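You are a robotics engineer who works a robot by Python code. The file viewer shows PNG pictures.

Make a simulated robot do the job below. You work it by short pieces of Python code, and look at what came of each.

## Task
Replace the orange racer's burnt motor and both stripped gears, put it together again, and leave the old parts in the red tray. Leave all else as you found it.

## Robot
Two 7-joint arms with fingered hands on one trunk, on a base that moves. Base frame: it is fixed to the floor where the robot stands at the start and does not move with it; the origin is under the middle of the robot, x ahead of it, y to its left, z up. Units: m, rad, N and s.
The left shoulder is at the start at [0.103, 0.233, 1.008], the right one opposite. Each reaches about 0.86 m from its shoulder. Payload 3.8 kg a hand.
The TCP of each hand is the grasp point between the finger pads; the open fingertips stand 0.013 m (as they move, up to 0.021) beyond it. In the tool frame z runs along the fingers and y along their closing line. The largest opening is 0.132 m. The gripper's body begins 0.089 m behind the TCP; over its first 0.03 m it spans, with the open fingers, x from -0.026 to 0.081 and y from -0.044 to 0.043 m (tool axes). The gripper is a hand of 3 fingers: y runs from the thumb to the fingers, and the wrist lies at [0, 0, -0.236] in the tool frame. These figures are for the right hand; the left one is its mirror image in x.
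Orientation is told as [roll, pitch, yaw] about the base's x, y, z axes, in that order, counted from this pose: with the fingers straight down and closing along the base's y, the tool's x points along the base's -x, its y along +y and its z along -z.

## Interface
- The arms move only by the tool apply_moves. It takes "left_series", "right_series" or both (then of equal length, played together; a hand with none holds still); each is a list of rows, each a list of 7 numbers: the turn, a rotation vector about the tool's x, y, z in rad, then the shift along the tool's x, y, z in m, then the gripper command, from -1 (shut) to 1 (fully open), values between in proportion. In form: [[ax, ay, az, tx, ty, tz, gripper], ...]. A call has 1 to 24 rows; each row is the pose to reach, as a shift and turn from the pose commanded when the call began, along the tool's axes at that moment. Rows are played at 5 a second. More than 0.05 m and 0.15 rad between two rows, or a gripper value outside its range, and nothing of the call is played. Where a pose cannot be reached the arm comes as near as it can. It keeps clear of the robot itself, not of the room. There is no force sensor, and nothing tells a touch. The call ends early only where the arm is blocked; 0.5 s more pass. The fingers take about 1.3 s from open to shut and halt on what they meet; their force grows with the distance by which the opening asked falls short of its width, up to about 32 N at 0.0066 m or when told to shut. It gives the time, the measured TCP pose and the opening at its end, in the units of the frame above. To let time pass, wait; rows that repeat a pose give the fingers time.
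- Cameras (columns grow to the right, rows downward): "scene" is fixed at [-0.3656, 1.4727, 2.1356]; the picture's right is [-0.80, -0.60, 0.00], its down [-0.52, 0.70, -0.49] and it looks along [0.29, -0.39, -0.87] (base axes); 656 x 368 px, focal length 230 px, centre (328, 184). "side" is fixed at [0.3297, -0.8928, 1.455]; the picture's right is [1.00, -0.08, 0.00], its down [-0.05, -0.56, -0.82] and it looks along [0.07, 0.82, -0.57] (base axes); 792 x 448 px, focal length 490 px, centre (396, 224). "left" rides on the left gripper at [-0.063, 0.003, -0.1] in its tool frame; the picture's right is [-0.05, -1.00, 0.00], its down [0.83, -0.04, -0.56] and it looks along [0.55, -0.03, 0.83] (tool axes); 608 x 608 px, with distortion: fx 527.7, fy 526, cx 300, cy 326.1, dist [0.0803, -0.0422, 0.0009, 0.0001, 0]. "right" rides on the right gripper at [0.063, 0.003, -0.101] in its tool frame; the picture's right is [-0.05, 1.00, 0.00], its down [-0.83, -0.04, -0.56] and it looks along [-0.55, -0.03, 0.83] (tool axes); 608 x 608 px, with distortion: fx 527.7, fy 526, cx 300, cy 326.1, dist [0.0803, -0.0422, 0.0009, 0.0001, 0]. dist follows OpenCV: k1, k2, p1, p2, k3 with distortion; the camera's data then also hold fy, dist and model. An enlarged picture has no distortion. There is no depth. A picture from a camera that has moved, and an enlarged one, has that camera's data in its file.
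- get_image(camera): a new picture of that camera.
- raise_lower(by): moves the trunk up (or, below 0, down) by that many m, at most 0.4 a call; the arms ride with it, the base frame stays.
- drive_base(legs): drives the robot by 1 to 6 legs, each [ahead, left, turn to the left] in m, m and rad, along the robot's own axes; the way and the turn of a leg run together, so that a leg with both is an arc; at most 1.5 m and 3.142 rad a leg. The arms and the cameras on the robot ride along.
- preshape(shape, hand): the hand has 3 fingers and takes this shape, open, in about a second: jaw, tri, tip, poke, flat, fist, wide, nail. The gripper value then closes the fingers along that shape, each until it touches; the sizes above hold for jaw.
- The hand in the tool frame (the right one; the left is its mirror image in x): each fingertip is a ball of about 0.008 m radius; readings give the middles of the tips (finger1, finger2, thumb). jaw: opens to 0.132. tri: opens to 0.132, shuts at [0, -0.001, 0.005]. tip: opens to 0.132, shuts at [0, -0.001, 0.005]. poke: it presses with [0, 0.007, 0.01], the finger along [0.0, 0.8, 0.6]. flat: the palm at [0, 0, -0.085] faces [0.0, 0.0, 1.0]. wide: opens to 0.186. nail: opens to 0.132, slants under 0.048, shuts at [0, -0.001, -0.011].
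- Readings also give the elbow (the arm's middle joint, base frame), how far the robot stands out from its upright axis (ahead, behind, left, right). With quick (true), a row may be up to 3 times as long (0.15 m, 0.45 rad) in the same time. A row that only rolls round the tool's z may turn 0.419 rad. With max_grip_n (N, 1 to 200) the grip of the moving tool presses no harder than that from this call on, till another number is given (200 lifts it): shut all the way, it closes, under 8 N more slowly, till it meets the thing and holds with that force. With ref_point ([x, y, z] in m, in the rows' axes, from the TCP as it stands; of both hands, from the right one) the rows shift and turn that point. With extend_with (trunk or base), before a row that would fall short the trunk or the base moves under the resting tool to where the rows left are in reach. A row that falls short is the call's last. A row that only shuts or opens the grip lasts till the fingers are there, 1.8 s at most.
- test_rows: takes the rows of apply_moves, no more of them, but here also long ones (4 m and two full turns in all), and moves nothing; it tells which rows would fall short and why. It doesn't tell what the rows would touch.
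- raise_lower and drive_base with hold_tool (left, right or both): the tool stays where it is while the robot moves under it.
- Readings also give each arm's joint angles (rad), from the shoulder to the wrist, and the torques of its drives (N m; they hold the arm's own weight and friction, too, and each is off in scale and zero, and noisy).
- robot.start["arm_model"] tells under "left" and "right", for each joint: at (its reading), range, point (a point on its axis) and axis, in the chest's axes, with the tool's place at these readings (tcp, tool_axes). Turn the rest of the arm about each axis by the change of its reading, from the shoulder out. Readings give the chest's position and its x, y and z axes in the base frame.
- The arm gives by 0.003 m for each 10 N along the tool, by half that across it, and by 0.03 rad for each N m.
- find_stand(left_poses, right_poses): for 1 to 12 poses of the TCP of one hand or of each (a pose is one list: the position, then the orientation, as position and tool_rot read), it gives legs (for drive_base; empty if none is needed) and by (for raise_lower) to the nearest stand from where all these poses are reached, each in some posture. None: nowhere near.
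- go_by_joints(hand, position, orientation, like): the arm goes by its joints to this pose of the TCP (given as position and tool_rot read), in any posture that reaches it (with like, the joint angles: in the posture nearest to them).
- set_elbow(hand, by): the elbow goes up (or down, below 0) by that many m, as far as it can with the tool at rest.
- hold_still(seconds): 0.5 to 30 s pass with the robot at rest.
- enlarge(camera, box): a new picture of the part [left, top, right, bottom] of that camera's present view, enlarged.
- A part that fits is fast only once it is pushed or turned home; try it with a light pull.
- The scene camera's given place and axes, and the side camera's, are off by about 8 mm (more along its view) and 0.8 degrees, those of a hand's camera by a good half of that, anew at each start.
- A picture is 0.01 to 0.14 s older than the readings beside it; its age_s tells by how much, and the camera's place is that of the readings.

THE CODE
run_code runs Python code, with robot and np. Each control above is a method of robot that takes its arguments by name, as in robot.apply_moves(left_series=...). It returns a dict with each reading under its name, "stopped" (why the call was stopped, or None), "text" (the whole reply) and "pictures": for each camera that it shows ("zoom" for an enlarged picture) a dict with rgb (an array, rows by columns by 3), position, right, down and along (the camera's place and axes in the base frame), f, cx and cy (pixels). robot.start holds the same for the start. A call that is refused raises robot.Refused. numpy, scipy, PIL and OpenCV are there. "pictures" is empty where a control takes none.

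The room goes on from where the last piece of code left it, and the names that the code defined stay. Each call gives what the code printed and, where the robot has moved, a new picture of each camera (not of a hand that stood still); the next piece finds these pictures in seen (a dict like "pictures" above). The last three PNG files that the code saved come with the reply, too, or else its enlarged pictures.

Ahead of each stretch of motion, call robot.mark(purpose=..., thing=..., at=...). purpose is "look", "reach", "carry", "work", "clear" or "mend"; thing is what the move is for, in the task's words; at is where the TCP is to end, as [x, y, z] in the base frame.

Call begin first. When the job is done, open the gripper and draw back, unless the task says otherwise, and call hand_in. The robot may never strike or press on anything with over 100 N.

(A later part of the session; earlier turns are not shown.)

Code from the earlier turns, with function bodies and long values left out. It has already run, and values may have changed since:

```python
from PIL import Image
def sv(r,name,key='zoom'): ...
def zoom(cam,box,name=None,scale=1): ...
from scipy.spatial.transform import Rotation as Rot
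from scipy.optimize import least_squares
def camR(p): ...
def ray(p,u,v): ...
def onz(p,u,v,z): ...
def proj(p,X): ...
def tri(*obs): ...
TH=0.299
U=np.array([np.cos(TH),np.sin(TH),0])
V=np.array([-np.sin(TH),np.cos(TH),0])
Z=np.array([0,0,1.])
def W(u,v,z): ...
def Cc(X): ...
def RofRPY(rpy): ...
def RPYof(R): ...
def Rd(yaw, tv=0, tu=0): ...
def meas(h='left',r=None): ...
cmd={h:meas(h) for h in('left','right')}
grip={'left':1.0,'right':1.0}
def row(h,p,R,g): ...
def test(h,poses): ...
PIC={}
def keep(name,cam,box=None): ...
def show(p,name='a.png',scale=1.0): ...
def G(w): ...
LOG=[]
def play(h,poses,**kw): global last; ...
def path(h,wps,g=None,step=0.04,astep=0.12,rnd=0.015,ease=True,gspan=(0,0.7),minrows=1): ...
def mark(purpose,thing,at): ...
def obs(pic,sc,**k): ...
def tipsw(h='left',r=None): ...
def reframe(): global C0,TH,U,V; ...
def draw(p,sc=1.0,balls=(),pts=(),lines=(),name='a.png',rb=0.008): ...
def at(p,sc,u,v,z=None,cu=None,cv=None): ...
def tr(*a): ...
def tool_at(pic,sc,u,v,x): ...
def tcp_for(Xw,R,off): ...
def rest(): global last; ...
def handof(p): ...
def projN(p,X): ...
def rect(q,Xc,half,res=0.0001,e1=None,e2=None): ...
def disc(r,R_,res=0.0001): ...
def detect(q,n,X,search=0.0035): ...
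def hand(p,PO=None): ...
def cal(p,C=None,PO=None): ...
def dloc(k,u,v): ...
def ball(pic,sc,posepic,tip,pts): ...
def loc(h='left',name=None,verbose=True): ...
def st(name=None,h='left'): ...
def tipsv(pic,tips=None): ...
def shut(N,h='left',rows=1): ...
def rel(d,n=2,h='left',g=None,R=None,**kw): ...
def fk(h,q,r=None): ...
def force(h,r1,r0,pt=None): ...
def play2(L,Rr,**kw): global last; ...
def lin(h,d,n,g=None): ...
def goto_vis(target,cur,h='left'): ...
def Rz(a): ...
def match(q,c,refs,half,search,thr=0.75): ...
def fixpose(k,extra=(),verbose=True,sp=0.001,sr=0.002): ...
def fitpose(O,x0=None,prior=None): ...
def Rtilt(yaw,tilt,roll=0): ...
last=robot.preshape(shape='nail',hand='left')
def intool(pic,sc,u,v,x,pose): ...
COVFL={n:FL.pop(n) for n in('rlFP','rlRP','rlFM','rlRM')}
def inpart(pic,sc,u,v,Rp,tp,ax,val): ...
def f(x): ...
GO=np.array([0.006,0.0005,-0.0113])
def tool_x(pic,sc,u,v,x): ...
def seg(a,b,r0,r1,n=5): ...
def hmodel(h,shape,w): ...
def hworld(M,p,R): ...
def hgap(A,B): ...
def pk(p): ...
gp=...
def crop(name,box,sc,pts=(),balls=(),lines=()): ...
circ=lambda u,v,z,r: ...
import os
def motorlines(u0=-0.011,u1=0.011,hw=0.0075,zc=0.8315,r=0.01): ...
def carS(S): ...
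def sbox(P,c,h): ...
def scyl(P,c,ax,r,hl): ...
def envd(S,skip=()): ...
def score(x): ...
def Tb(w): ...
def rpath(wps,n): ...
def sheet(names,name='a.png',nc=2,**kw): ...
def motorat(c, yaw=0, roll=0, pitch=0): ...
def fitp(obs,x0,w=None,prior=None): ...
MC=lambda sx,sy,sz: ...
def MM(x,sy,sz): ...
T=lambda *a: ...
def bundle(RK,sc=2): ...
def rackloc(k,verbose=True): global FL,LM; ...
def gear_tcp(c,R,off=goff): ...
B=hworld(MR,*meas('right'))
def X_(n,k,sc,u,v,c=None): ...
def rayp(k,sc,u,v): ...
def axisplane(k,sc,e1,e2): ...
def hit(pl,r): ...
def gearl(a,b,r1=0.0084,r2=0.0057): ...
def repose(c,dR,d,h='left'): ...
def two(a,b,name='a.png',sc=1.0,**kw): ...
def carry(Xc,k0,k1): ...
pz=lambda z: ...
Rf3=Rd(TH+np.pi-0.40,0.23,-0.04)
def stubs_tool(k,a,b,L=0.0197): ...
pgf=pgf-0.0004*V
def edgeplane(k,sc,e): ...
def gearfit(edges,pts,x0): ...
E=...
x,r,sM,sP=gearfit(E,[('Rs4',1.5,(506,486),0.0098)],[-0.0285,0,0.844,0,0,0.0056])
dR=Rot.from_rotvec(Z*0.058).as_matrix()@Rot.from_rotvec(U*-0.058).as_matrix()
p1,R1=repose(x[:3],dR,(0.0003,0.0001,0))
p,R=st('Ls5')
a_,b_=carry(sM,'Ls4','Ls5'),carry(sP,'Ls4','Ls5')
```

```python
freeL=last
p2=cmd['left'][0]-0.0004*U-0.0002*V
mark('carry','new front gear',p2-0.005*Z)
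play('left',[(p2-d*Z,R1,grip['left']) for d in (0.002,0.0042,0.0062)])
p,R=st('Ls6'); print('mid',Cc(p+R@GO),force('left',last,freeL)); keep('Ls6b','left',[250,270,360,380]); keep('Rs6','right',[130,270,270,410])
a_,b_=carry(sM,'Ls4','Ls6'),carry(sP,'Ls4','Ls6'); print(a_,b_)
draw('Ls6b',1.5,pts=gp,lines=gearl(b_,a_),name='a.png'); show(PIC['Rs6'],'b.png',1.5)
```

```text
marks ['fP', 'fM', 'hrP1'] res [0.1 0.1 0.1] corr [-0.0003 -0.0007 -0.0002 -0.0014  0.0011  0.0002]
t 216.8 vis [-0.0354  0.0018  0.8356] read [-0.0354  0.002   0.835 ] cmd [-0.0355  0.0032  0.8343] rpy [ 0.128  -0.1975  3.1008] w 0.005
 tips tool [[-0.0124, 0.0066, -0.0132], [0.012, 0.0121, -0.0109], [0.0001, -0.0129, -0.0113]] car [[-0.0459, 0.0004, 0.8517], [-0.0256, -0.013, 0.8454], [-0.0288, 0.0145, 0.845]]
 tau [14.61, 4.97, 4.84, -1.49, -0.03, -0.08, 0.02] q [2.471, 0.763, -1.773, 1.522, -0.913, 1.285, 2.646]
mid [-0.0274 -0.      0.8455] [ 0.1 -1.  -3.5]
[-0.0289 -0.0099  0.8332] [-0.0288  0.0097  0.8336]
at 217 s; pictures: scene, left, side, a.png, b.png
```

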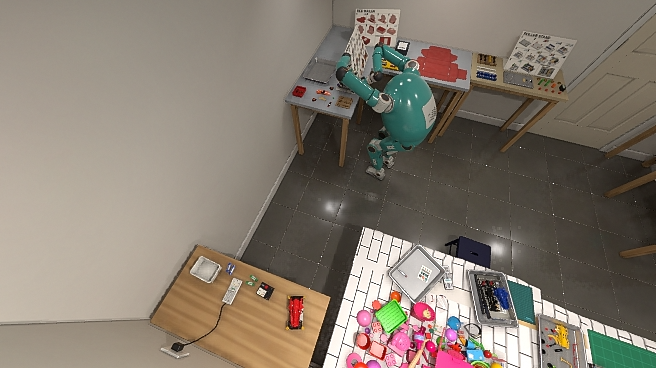

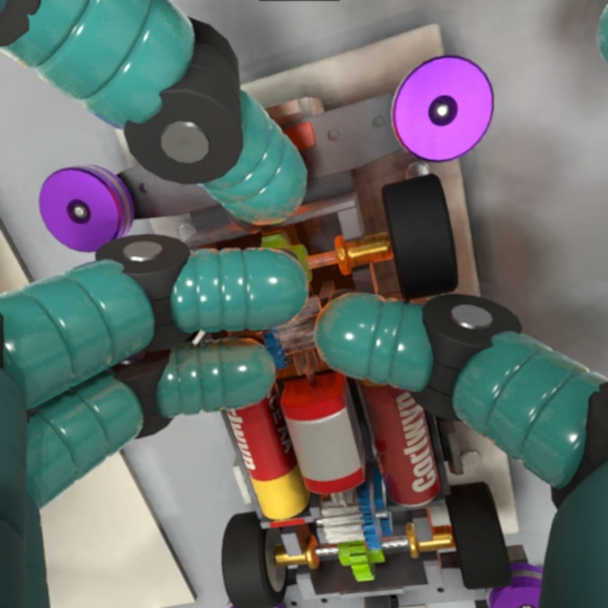

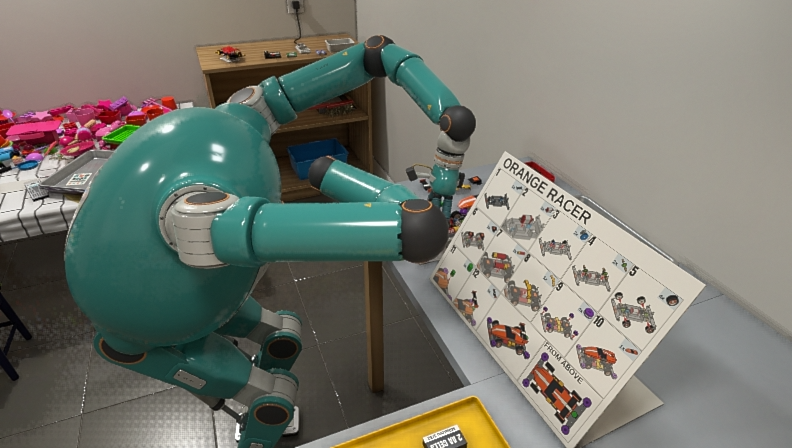

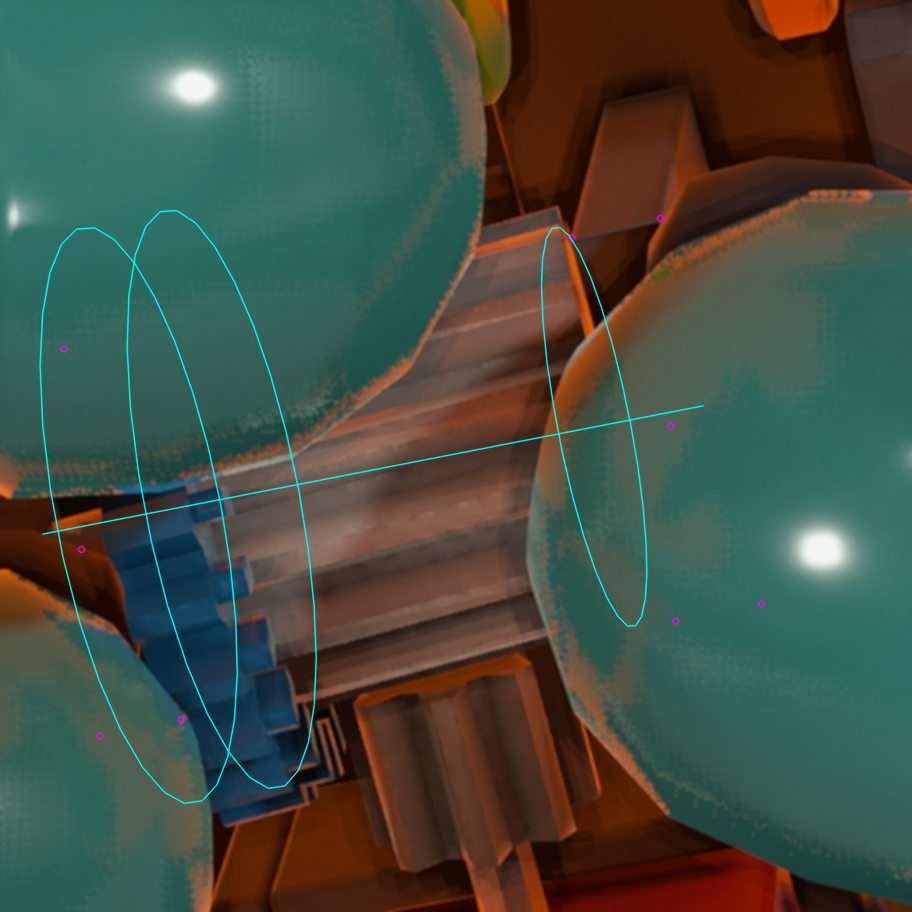

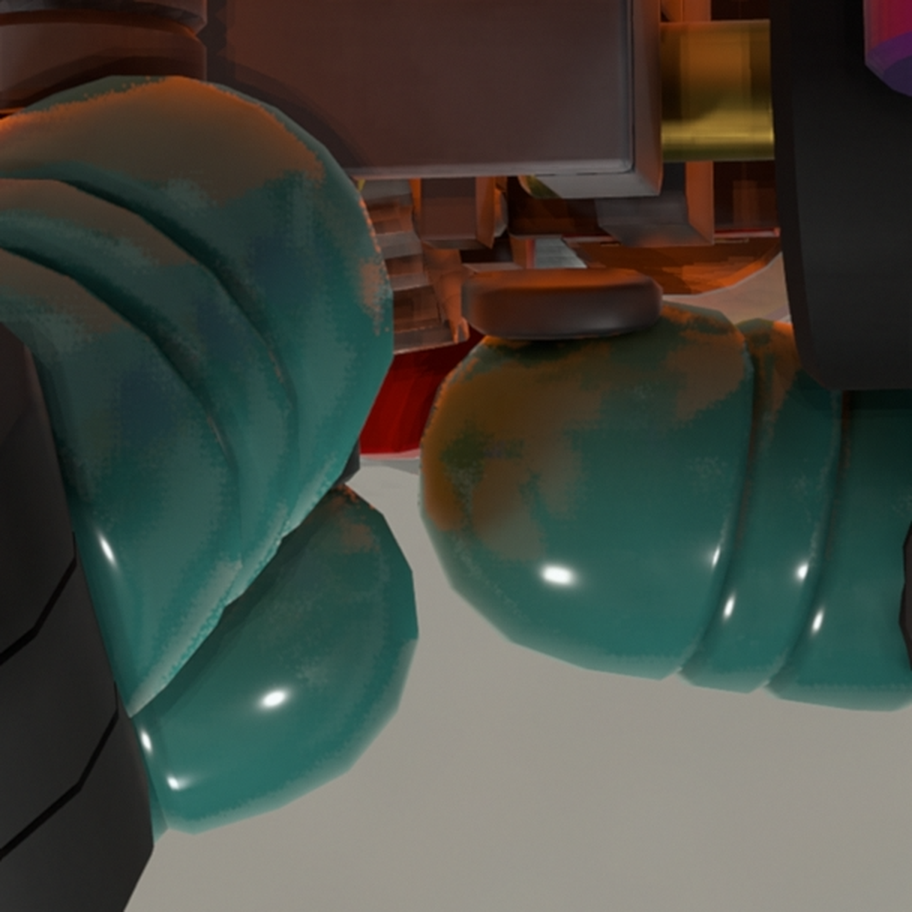

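```python
keep('Rs6f','right'); keep('Rs6c','right',[175,285,235,345])
fixpose('Rs6f',extra=[X_('pg','Rs6',1.5,420,241,(-0.0345,0.0074,0.834)),X_('w','Rs6',1.5,662,20,Cc(W(*at('Rs4',1.5,666,16,cu=-0.042))))],sp=0.002,sr=0.005)
E=[('Ls6b',1.5,uv) for uv in [(480,230),(559,207),(305,701),(546,637)]]+[('Rs6',1.5,uv) for uv in [(395,354),(462,344)]]
def gearfit2(edges,x0,v0):
    def ax(x): return W(x[0],v0,x[1]), V*np.cos(x[2])*np.cos(x[3])-U*np.sin(x[3])+Z*np.sin(x[2])
    def res(x):
        c,e=ax(x); r=[]
        for k,sc,uv in edges:
            o,d=rayp(k,sc,*uv); n=np.cross(d,e); n/=np.linalg.norm(n); r.append((abs((c-o)@n)-x[4])/0.00008)
        return np.array(r+[(x[4]-0.00575)/0.0001])
    s=least_squares(res,x0,x_scale=[.001,.001,.05,.05,.001]); c,e=ax(s.x); return s.x,res(s.x).round(1),Cc(c-e*0.0098),Cc(c+e*0.0098)
x2,r,a_,b_=gearfit2(E,[-0.0285,0.834,0,0,0.0057],0.0); print(x2,r,a_,b_)
draw('Ls6b',1.5,pts=gp,lines=gearl(b_,a_),name='a.png'); Image.fromarray(crop('Rs6c',(0,0,608,608),1.3)).save('b.png'); os.remove('_t.png')
keep('Ss6','side',[440,195,480,225]); show(PIC['Ss6'],'c.png',1.2)
```

```text
marks ['pg', 'w'] res [0.1 0.1 0.1] corr [ 0.0013  0.0011 -0.0001  0.0009 -0.0017  0.0001]
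[-0.0287  0.8332 -0.1173  0.0223  0.0058] [-0.1  0.2 -0.1  0.3  0.  -0.   0.4] [-0.0285 -0.0097  0.8343] [-0.0289  0.0097  0.832 ]
at 217 s; pictures: a.png, b.png, c.png
```

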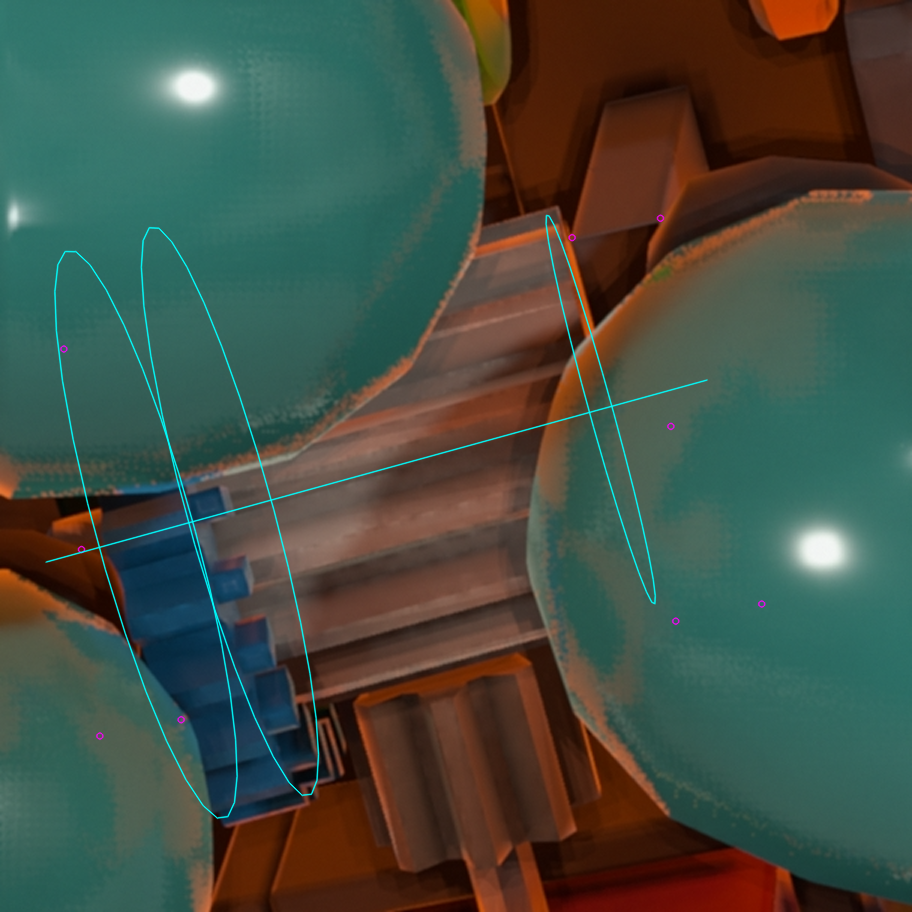

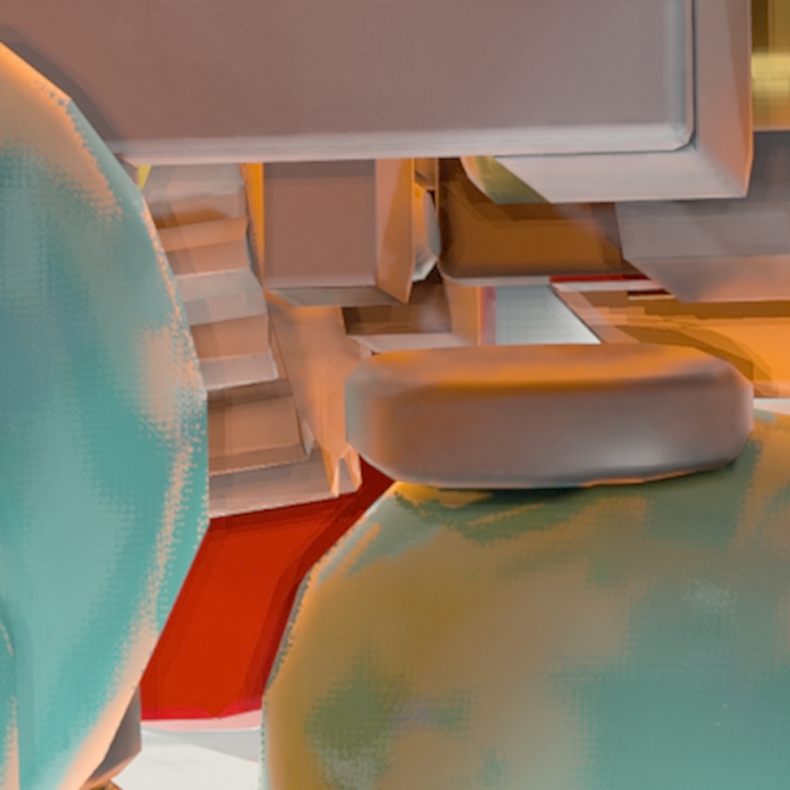

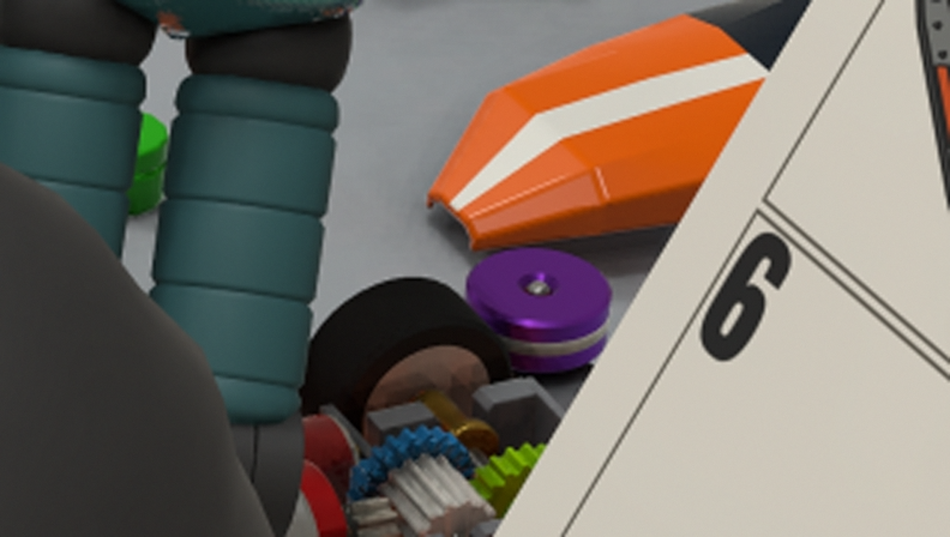

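```python
p3=cmd['left'][0]
mark('clear','new front gear',p3+0.004*Z)
play('left',[(p3+0.001*Z,R1,G(0.0105)),(p3+0.004*Z,R1,G(0.0105))])
p,R=st('Ls7'); print('mid',Cc(p+R@GO)); keep('Ls7b','left',[235,255,365,385]); keep('Rs7','right',[130,270,270,410])
draw('Ls7b',1.5,pts=gp,lines=gearl((-0.0285,0.0098,0.832),(-0.0285,-0.0098,0.832)),name='a.png'); show(PIC['Rs7'],'b.png',1.5)
```

```text
marks ['fP', 'fM', 'hrP1', 'hrM1', 'hrM2'] res [0.2 0.2 0.5] corr [ 0.0002 -0.0004 -0.0009 -0.0033 -0.0001  0.0003]
t 217.7 vis [-0.0356  0.0022  0.8378] read [-0.0352  0.0044  0.8374] cmd [-0.0355  0.0032  0.8383] rpy [ 0.1284 -0.1969  3.1015] w 0.0099
 tips tool [[-0.0119, 0.0099, -0.0125], [0.012, 0.0138, -0.0118], [0.0002, -0.0142, -0.0114]] car [[-0.0468, -0.0026, 0.8536], [-0.026, -0.0141, 0.8487], [-0.0284, 0.0161, 0.8471]]
 tau [16.94, 5.04, 5.94, -2.45, 0.21, -0.09, 0.0] q [2.473, 0.764, -1.772, 1.522, -0.911, 1.29, 2.648]
mid [-0.0276  0.0004  0.8477]
at 218 s; pictures: scene, left, side, a.png, b.png
```

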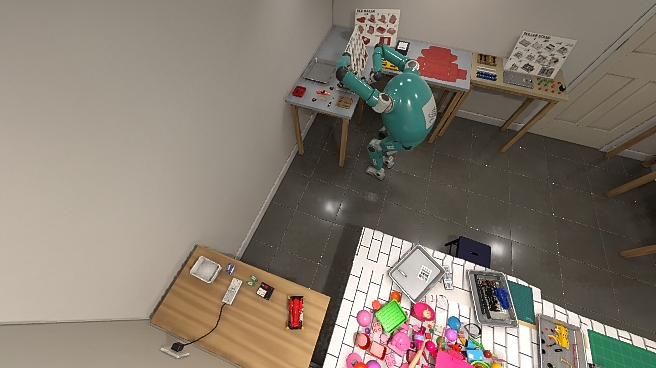

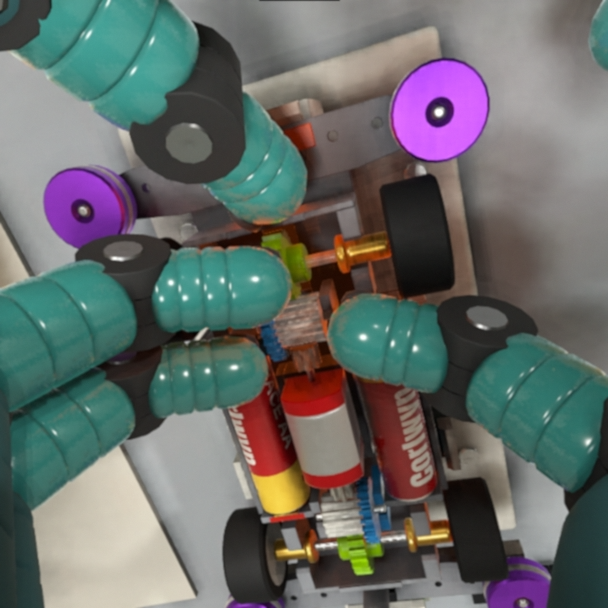

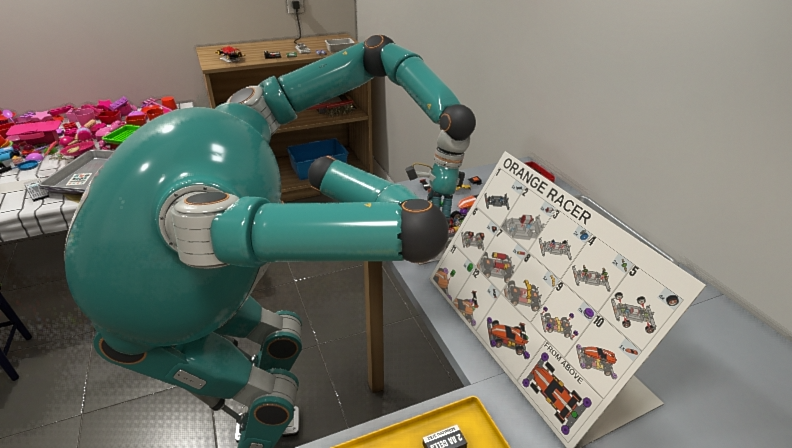

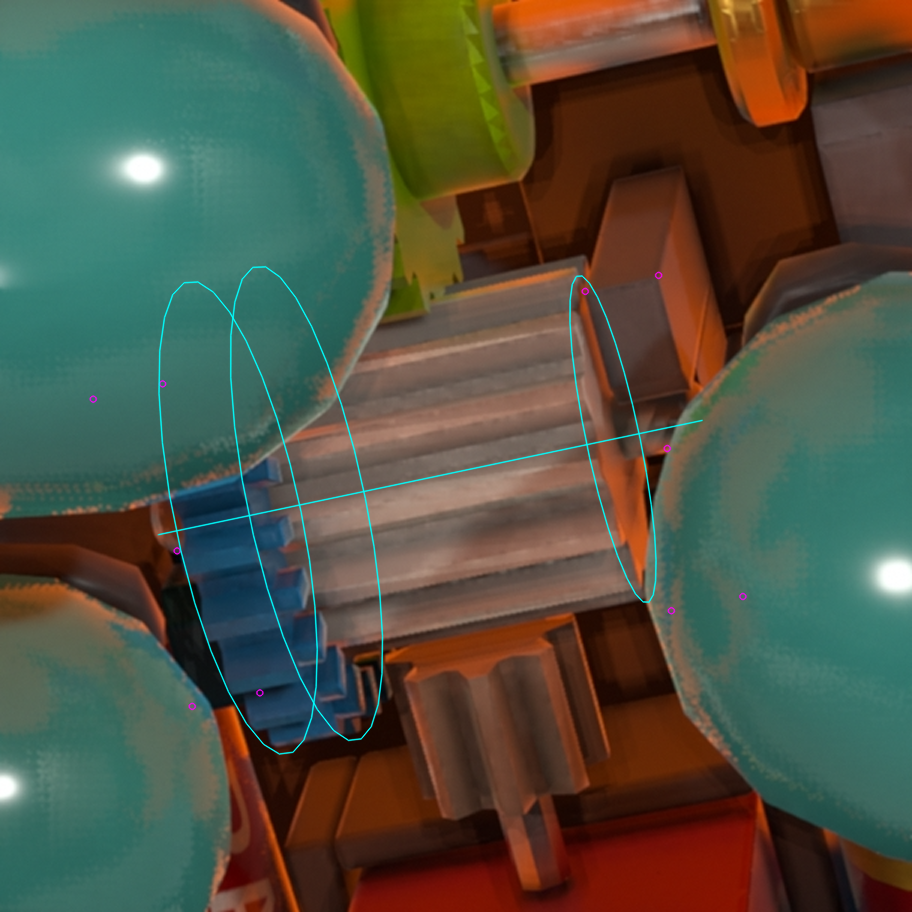

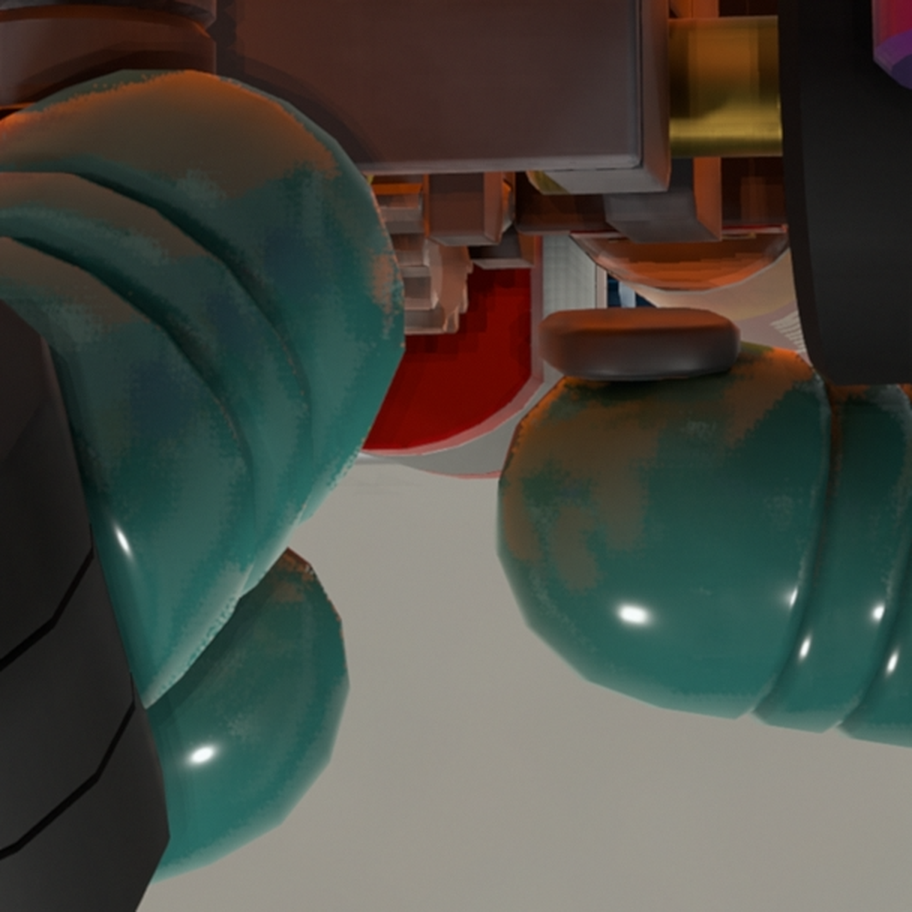

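```python
keep('Sx1','side'); keep('Rx1','right',[100,220,380,500]); keep('Lx1','left')
show(PIC['Sx1'],'a.png',1.5); show(PIC['Rx1'],'b.png'); show(PIC['Lx1'],'c.png',1.3)
```

```text
at 218 s; pictures: a.png, b.png, c.png
```

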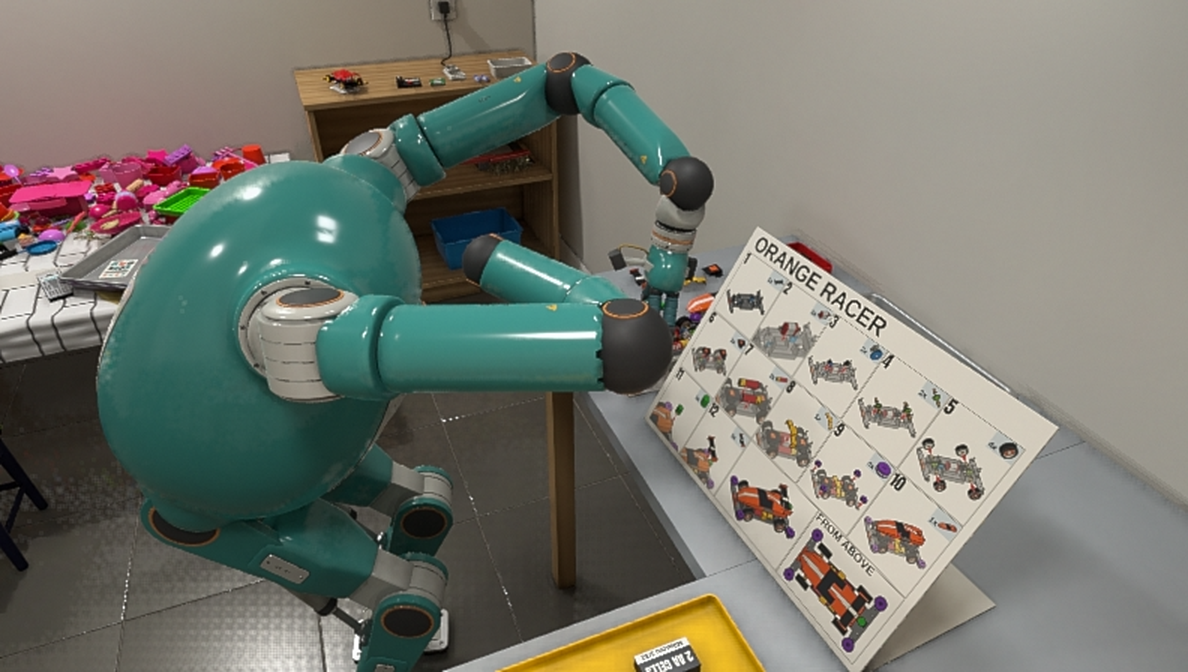

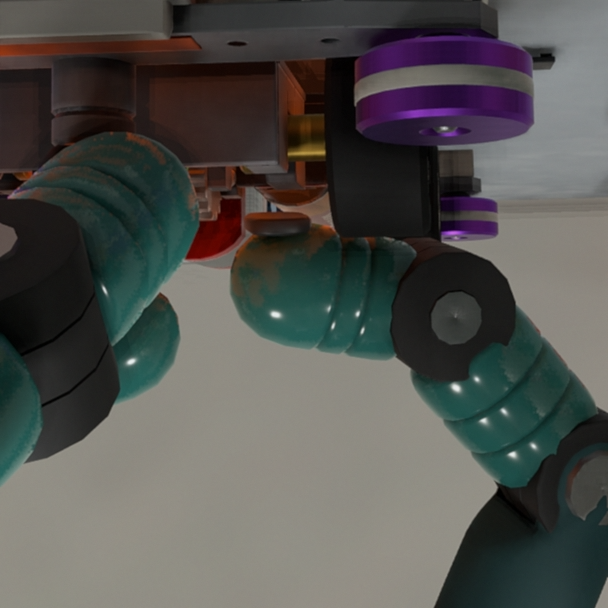

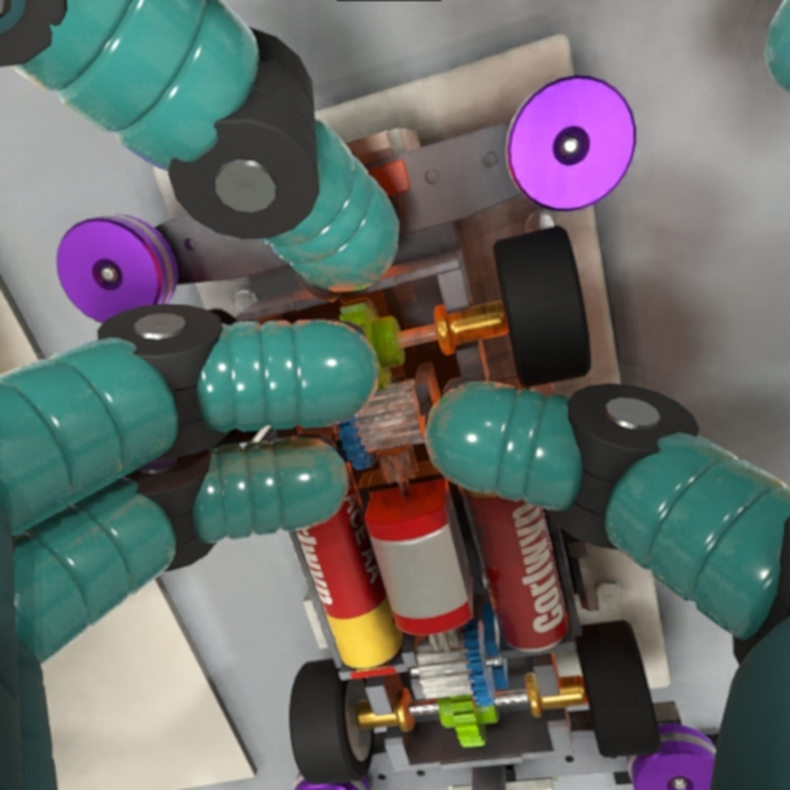

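```python
keep('Lx1b','left',[220,220,400,400])
sheet(['Lx1b','Lh5a','Lh5b','Ls7b'],'a.png')
```

```text
at 218 s; pictures: a.png
```

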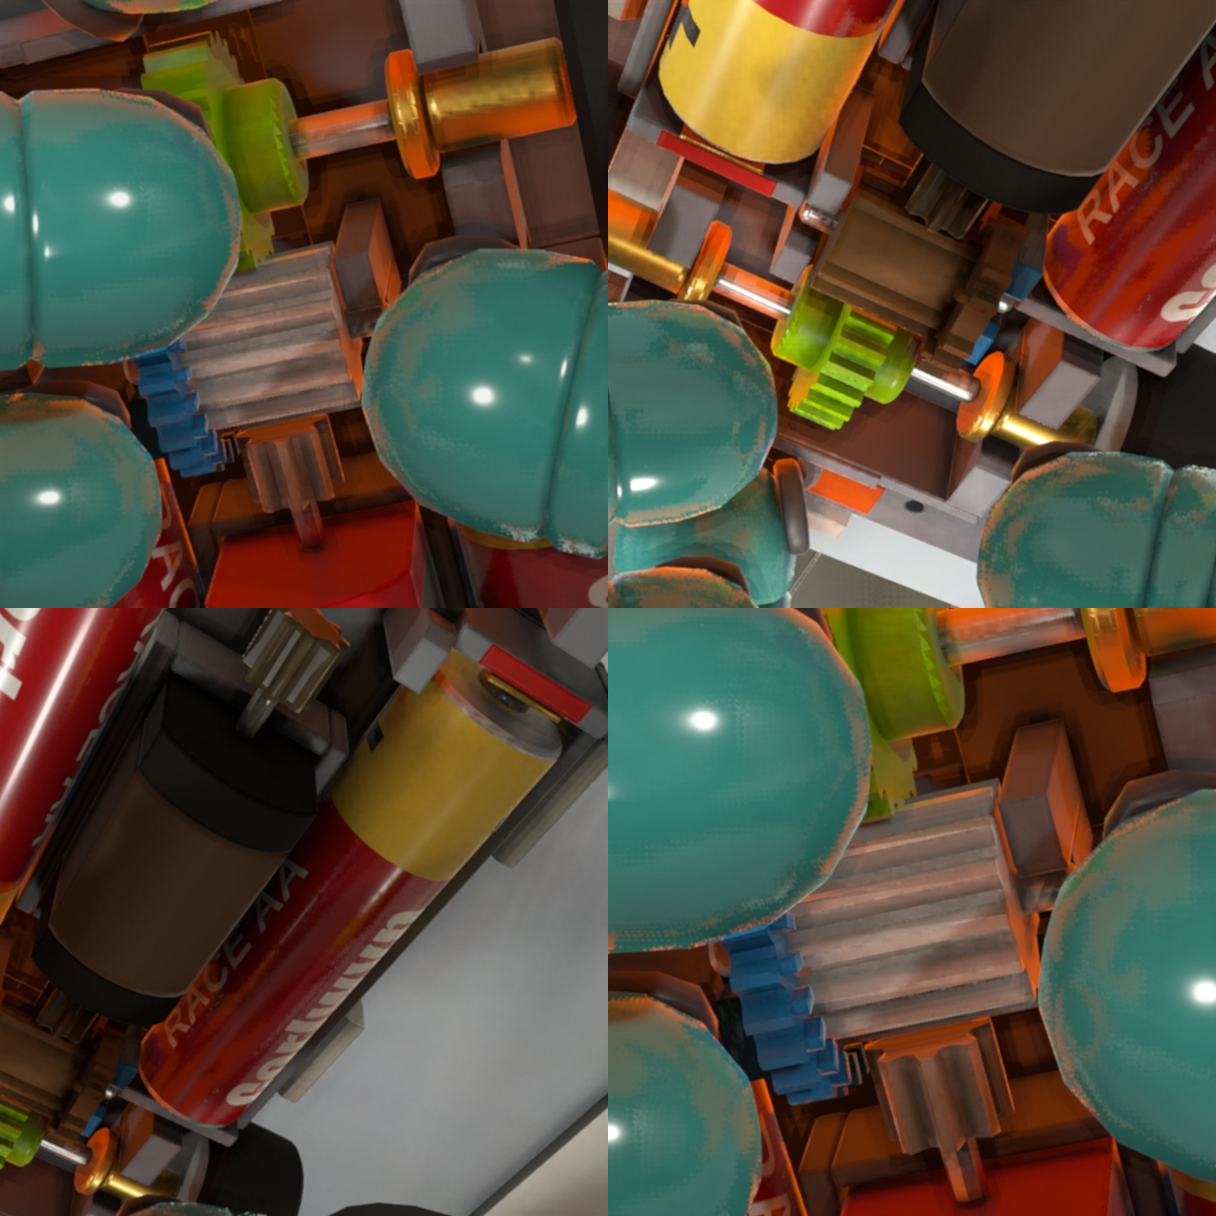

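```python
Rp2=Rd(TH+np.pi-0.38,0.20,-0.09); TN=np.array([0,-0.0132,-0.0117])
pp=tcp_for(W(-0.0268,0.0040,0.8466),Rp2,TN)
print(Cc(pp),Cc(cmd['left'][0]),Rot.from_matrix(Rp2@cmd['left'][1].T).as_rotvec())
p,R=st('Lx1')
for q,RR,w in ((cmd['left'][0],cmd['left'][1],0.0105),(pp,Rp2,0.008),(pp-0.005*Z,Rp2,0.008)):
    S=hworld(hmodel('left','nail',w),q,RR); print(hgap(S,B),sorted([(round(float(v.min()),4),k) for k,v in envd(S).items()])[:5])
    print([Cc(q+RR@np.array(t)).round(4).tolist() for t in ([-0.012,w/2+0.008,-0.0115],[0.012,w/2+0.008,-0.0115],[0,-w/2-0.008,-0.0115])])
for i,l in enumerate(LOG[-40:]):
    if 'left_position' in l: print(i,l['t'],Cc(l['left_position']).round(4),l['left_grip_width'],np.round(l['left_tool_rot'],2))
```

```text
[-0.0339 -0.0092  0.8373] [-0.0355  0.0032  0.8383] [-0.0274 -0.0416 -0.0604]
 marks ['fP', 'fM', 'hrP1', 'hrM1', 'hrM2'] res [0.2 0.2 0.5] corr [ 0.0002 -0.0004 -0.0009 -0.0033 -0.0001  0.0003]
t 217.7 vis [-0.0356  0.0022  0.8378] read [-0.0352  0.0044  0.8374] cmd [-0.0355  0.0032  0.8383] rpy [ 0.1284 -0.1969  3.1015] w 0.0099
 tips tool [[-0.0119, 0.0099, -0.0125], [0.012, 0.0138, -0.0118], [0.0002, -0.0142, -0.0114]] car [[-0.0468, -0.0026, 0.8536], [-0.026, -0.0141, 0.8487], [-0.0284, 0.0161, 0.8471]]
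 tau [16.94, 5.04, 5.94, -2.45, 0.21, -0.09, 0.0] q [2.473, 0.764, -1.772, 1.522, -0.911, 1.29, 2.648]
(0.0055, 13, 27) [(0.0032, 'wheel-11'), (0.004, 'cell1'), (0.0051, 'cell-1'), (0.0052, 'wall-1'), (0.0054, 'wheel-1-1')]
[[-0.0481, -0.0047, 0.8536], [-0.0259, -0.0125, 0.8489], [-0.0289, 0.0164, 0.8478]]
(0.0102, 13, 27) [(0.0015, 'cell1'), (0.0038, 'wall-1'), (0.0046, 'motor'), (0.0049, 'wheel-1-1'), (0.0051, 'cell-1')]
[[-0.0469, -0.0145, 0.8522], [-0.0251, -0.0238, 0.8486], [-0.0273, 0.0029, 0.8466]]
(0.0091, 13, 27) [(-0.0034, 'cell1'), (-0.0012, 'wall-1'), (0.0004, 'cell-1'), (0.0009, 'wheel-1-1'), (0.0024, 'spur-1')]
[[-0.0469, -0.0145, 0.8472], [-0.0251, -0.0238, 0.8436], [-0.0273, 0.0029, 0.8416]]
0 140.5 [0.3484 0.1863 0.7982] 0.0053 [ 0.1  -0.44  0.08]
1 141.7 [0.3484 0.1865 0.7986] 0.0157 [ 0.1  -0.44  0.08]
2 145.6 [0.0023 0.0074 0.847 ] 0.0245 [ 0.04 -0.1   1.54]
3 148.0 [0.0025 0.0062 0.8342] 0.0144 [ 0.04 -0.1   1.54]
4 149.5 [0.0016 0.0077 0.844 ] 0.0142 [ 0.04 -0.1   1.54]
5 151.1 [0.0026 0.0072 0.8363] 0.0151 [ 0.03 -0.1   1.54]
6 154.0 [0.0028 0.007  0.8361] 0.0152 [ 0.03 -0.1   1.54]
7 155.0 [0.0027 0.0071 0.8361] 0.0152 [ 0.03 -0.1   1.54]
8 156.5 [0.0022 0.0067 0.844 ] 0.014 [ 0.03 -0.1   1.54]
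9 160.6 [0.3878 0.1851 0.8291] 0.0141 [ 0.21 -0.59 -0.06]
10 162.3 [0.387  0.1852 0.8028] 0.0143 [ 0.22 -0.59 -0.07]
11 163.9 [0.3877 0.1846 0.8001] 0.0257 [ 0.22 -0.59 -0.07]
12 168.0 [-0.0386  0.1931  0.814 ] 0.0258 [ 0.03 -0.11 -0.02]
13 170.3 [-0.0388  0.192   0.7998] 0.0138 [ 0.03 -0.11 -0.02]
14 174.6 [0.0011 0.0051 0.8497] 0.0145 [ 0.03 -0.1   1.54]
15 175.3 [0.0023 0.0071 0.8456] 0.0145 [ 0.02 -0.11  1.54]
16 176.4 [0.0032 0.0058 0.837 ] 0.0143 [ 0.02 -0.11  1.54]
17 177.4 [0.004  0.0062 0.8348] 0.0152 [ 0.02 -0.11  1.54]
18 178.5 [0.0033 0.0058 0.8381] 0.0139 [ 0.02 -0.11  1.54]
19 179.4 [0.0039 0.0053 0.8368] 0.0227 [ 0.02 -0.11  1.54]
20 183.7 [0.0067 0.1713 0.814 ] 0.0142 [ 0.13 -0.19 -0.12]
21 186.4 [0.0081 0.1713 0.8018] 0.0034 [ 0.13 -0.19 -0.12]
22 188.4 [0.0081 0.1698 0.7994] 0.0066 [ 0.13 -0.19 -0.12]
23 190.4 [0.0063 0.1692 0.7977] 0.0122 [ 0.13 -0.19 -0.12]
24 191.7 [0.0045 0.1705 0.7984] 0.0056 [ 0.13 -0.19 -0.12]
25 194.5 [ 0.0358 -0.0013  0.8443] 0.0043 [ 0.13 -0.19 -0.12]
26 195.6 [ 0.0341 -0.0036  0.8405] 0.0043 [ 0.08 -0.21 -0.08]
27 196.9 [ 0.0343 -0.0038  0.8348] 0.0047 [ 0.08 -0.21 -0.08]
28 197.8 [ 0.0343 -0.0041  0.8343] 0.0047 [ 0.08 -0.21 -0.08]
29 198.9 [ 0.0343 -0.0028  0.8349] 0.0095 [ 0.08 -0.21 -0.08]
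30 200.6 [ 0.0334 -0.0023  0.8354] 0.004 [ 0.08 -0.21 -0.08]
31 201.9 [0.0331 0.0083 0.8344] 0.0085 [ 0.16 -0.16 -0.1 ]
32 203.5 [0.0327 0.0085 0.8339] 0.0084 [ 0.15 -0.16 -0.1 ]
33 208.4 [-0.0079  0.217   0.8096] 0.0139 [ 0.13 -0.2   3.02]
34 210.4 [-0.006   0.2182  0.7979] 0.0139 [ 0.13 -0.2   3.02]
35 212.3 [-0.0056  0.2176  0.7983] 0.0069 [ 0.13 -0.2   3.02]
36 215.1 [-0.0352  0.0034  0.8469] 0.0053 [ 0.08 -0.22  3.06]
37 216.1 [-0.035   0.0026  0.8399] 0.0053 [ 0.13 -0.19  3.1 ]
38 216.8 [-0.0354  0.002   0.835 ] 0.005 [ 0.13 -0.19  3.1 ]
39 217.7 [-0.0352  0.0044  0.8374] 0.0099 [ 0.13 -0.19  3.1 ]
at 218 s; pictures: none, as the robot has not moved
```

```python
free_l=dict(last)
pp=tcp_for(W(-0.0268,0.0042,0.8466),Rp2,TN)
mark('work','new front gear',pp-0.005*Z)
p0,R0=cmd['left']
rows=path('left',[(p0+0.003*Z-0.002*V,None),(pp+0.003*Z,Rp2),(pp-0.0055*Z,Rp2)],g=G(0.008),step=0.007,rnd=0.002,gspan=(0.1,0.6))
print(len(rows)); play('left',rows)
p,R=st('Lx2'); print(force('left',last,free_l))
keep('Lx2b','left',[220,220,400,400]); keep('Rx2','right',[130,270,270,410])
sheet(['Lx2','Lx2b','Rx2','Lx1b'],'a.png')
```

```text
4
 marks ['fP', 'fM', 'hrP1', 'hrM1', 'hrM2'] res [0.4 0.5 0.6] corr [-0.0004 -0.0001 -0.0015 -0.0012  0.0004 -0.0008]
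t 218.8 vis [-0.0334 -0.0099  0.8344] read [-0.0332 -0.0084  0.8339] cmd [-0.0339 -0.009   0.8318] rpy [-0.2818 -0.0333 -0.0359] w 0.0098
 tips tool [[-0.0116, 0.0131, -0.0108], [0.0121, 0.0119, -0.0103], [0.0, -0.0134, -0.0128]] car [[-0.0466, -0.0165, 0.8488], [-0.0247, -0.0246, 0.8445], [-0.026, 0.0035, 0.8449]]
 tau [14.47, 3.45, 4.37, -1.24, 0.1, -0.33, -0.03] q [2.464, 0.747, -1.761, 1.517, -0.942, 1.258, 2.604]
[-0.8 -1.5 -6.7]
at 219 s; pictures: scene, left, side, a.png
```

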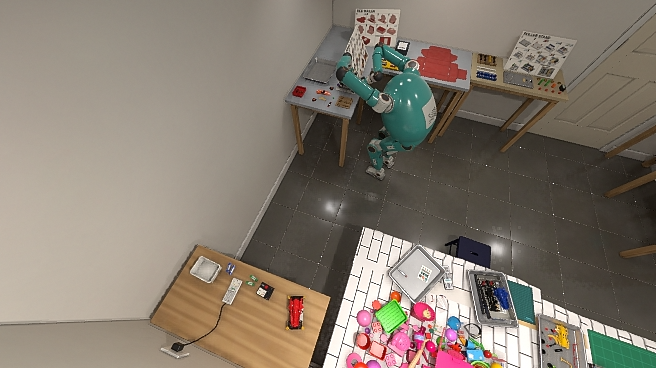

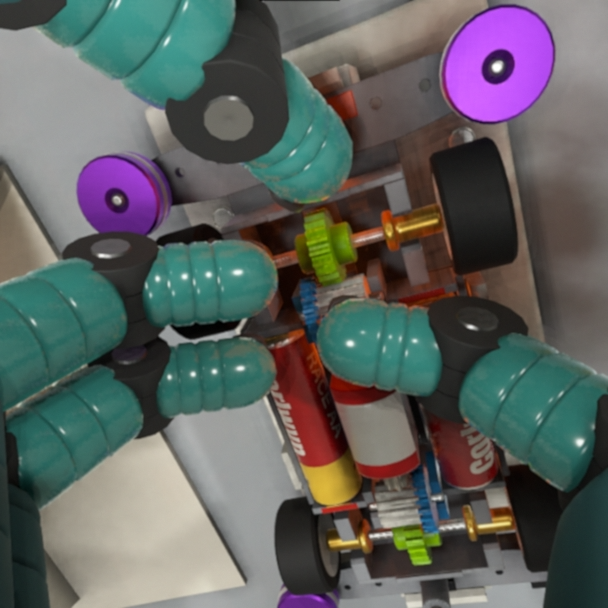

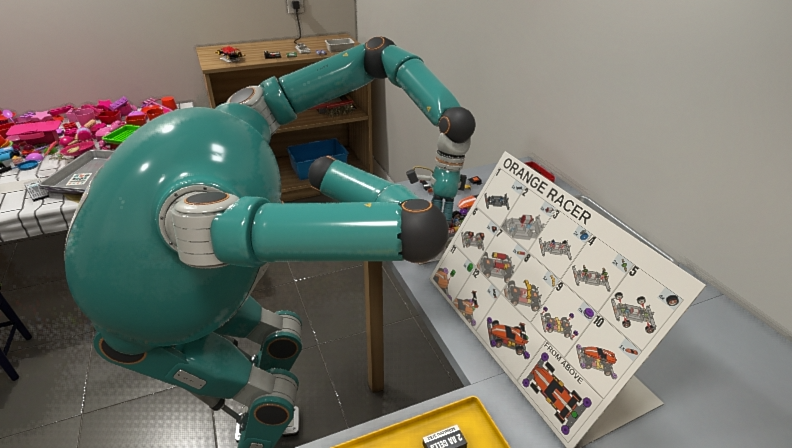

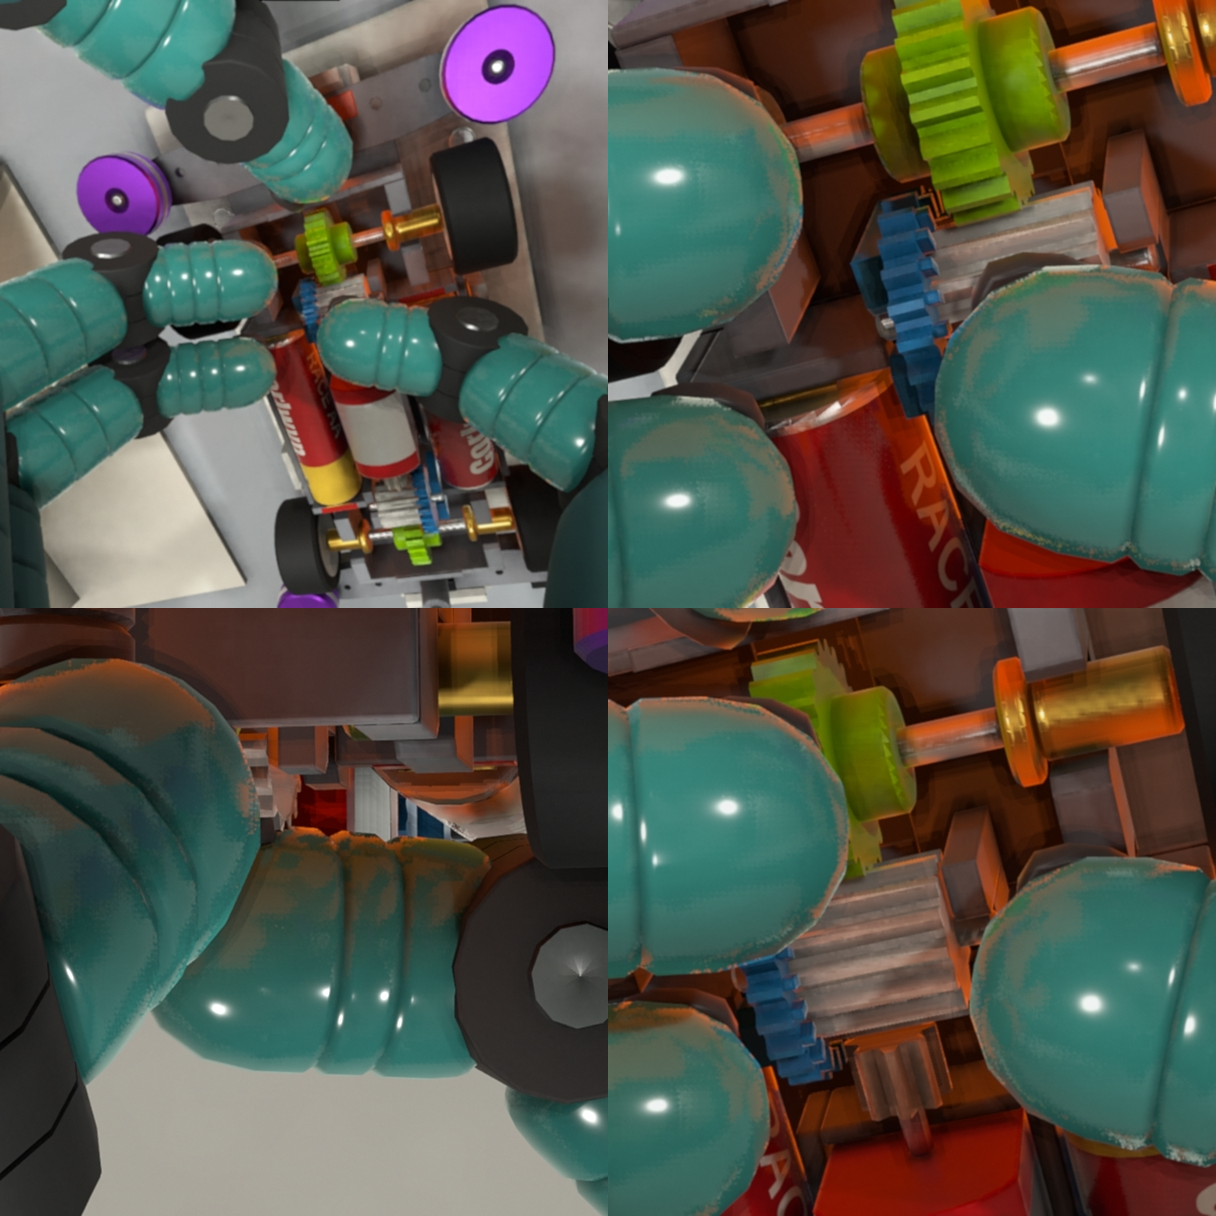

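```python
sheet(['Lf2a','Lf3a','Lf4a','Lf5a','Lf6a','Rf4'],'a.png',nc=3)
sheet(['Lf1','Lf1a','Ln5a','Ln7a','Ln8a','Ln9a'],'b.png',nc=3)
print(COVFL)
```

```text
{'rlFP': ((0.034, 0.006, 0.8433), ['Lc1a'], 0.002), 'rlRP': ((0.046, 0.006, 0.8433), ['Lc1a'], 0.002), 'rlFM': ((0.034, -0.006, 0.8433), ['Lc1a'], 0.002), 'rlRM': ((0.046, -0.006, 0.8433), ['Lc1a'], 0.002)}
at 219 s; pictures: a.png, b.png
```

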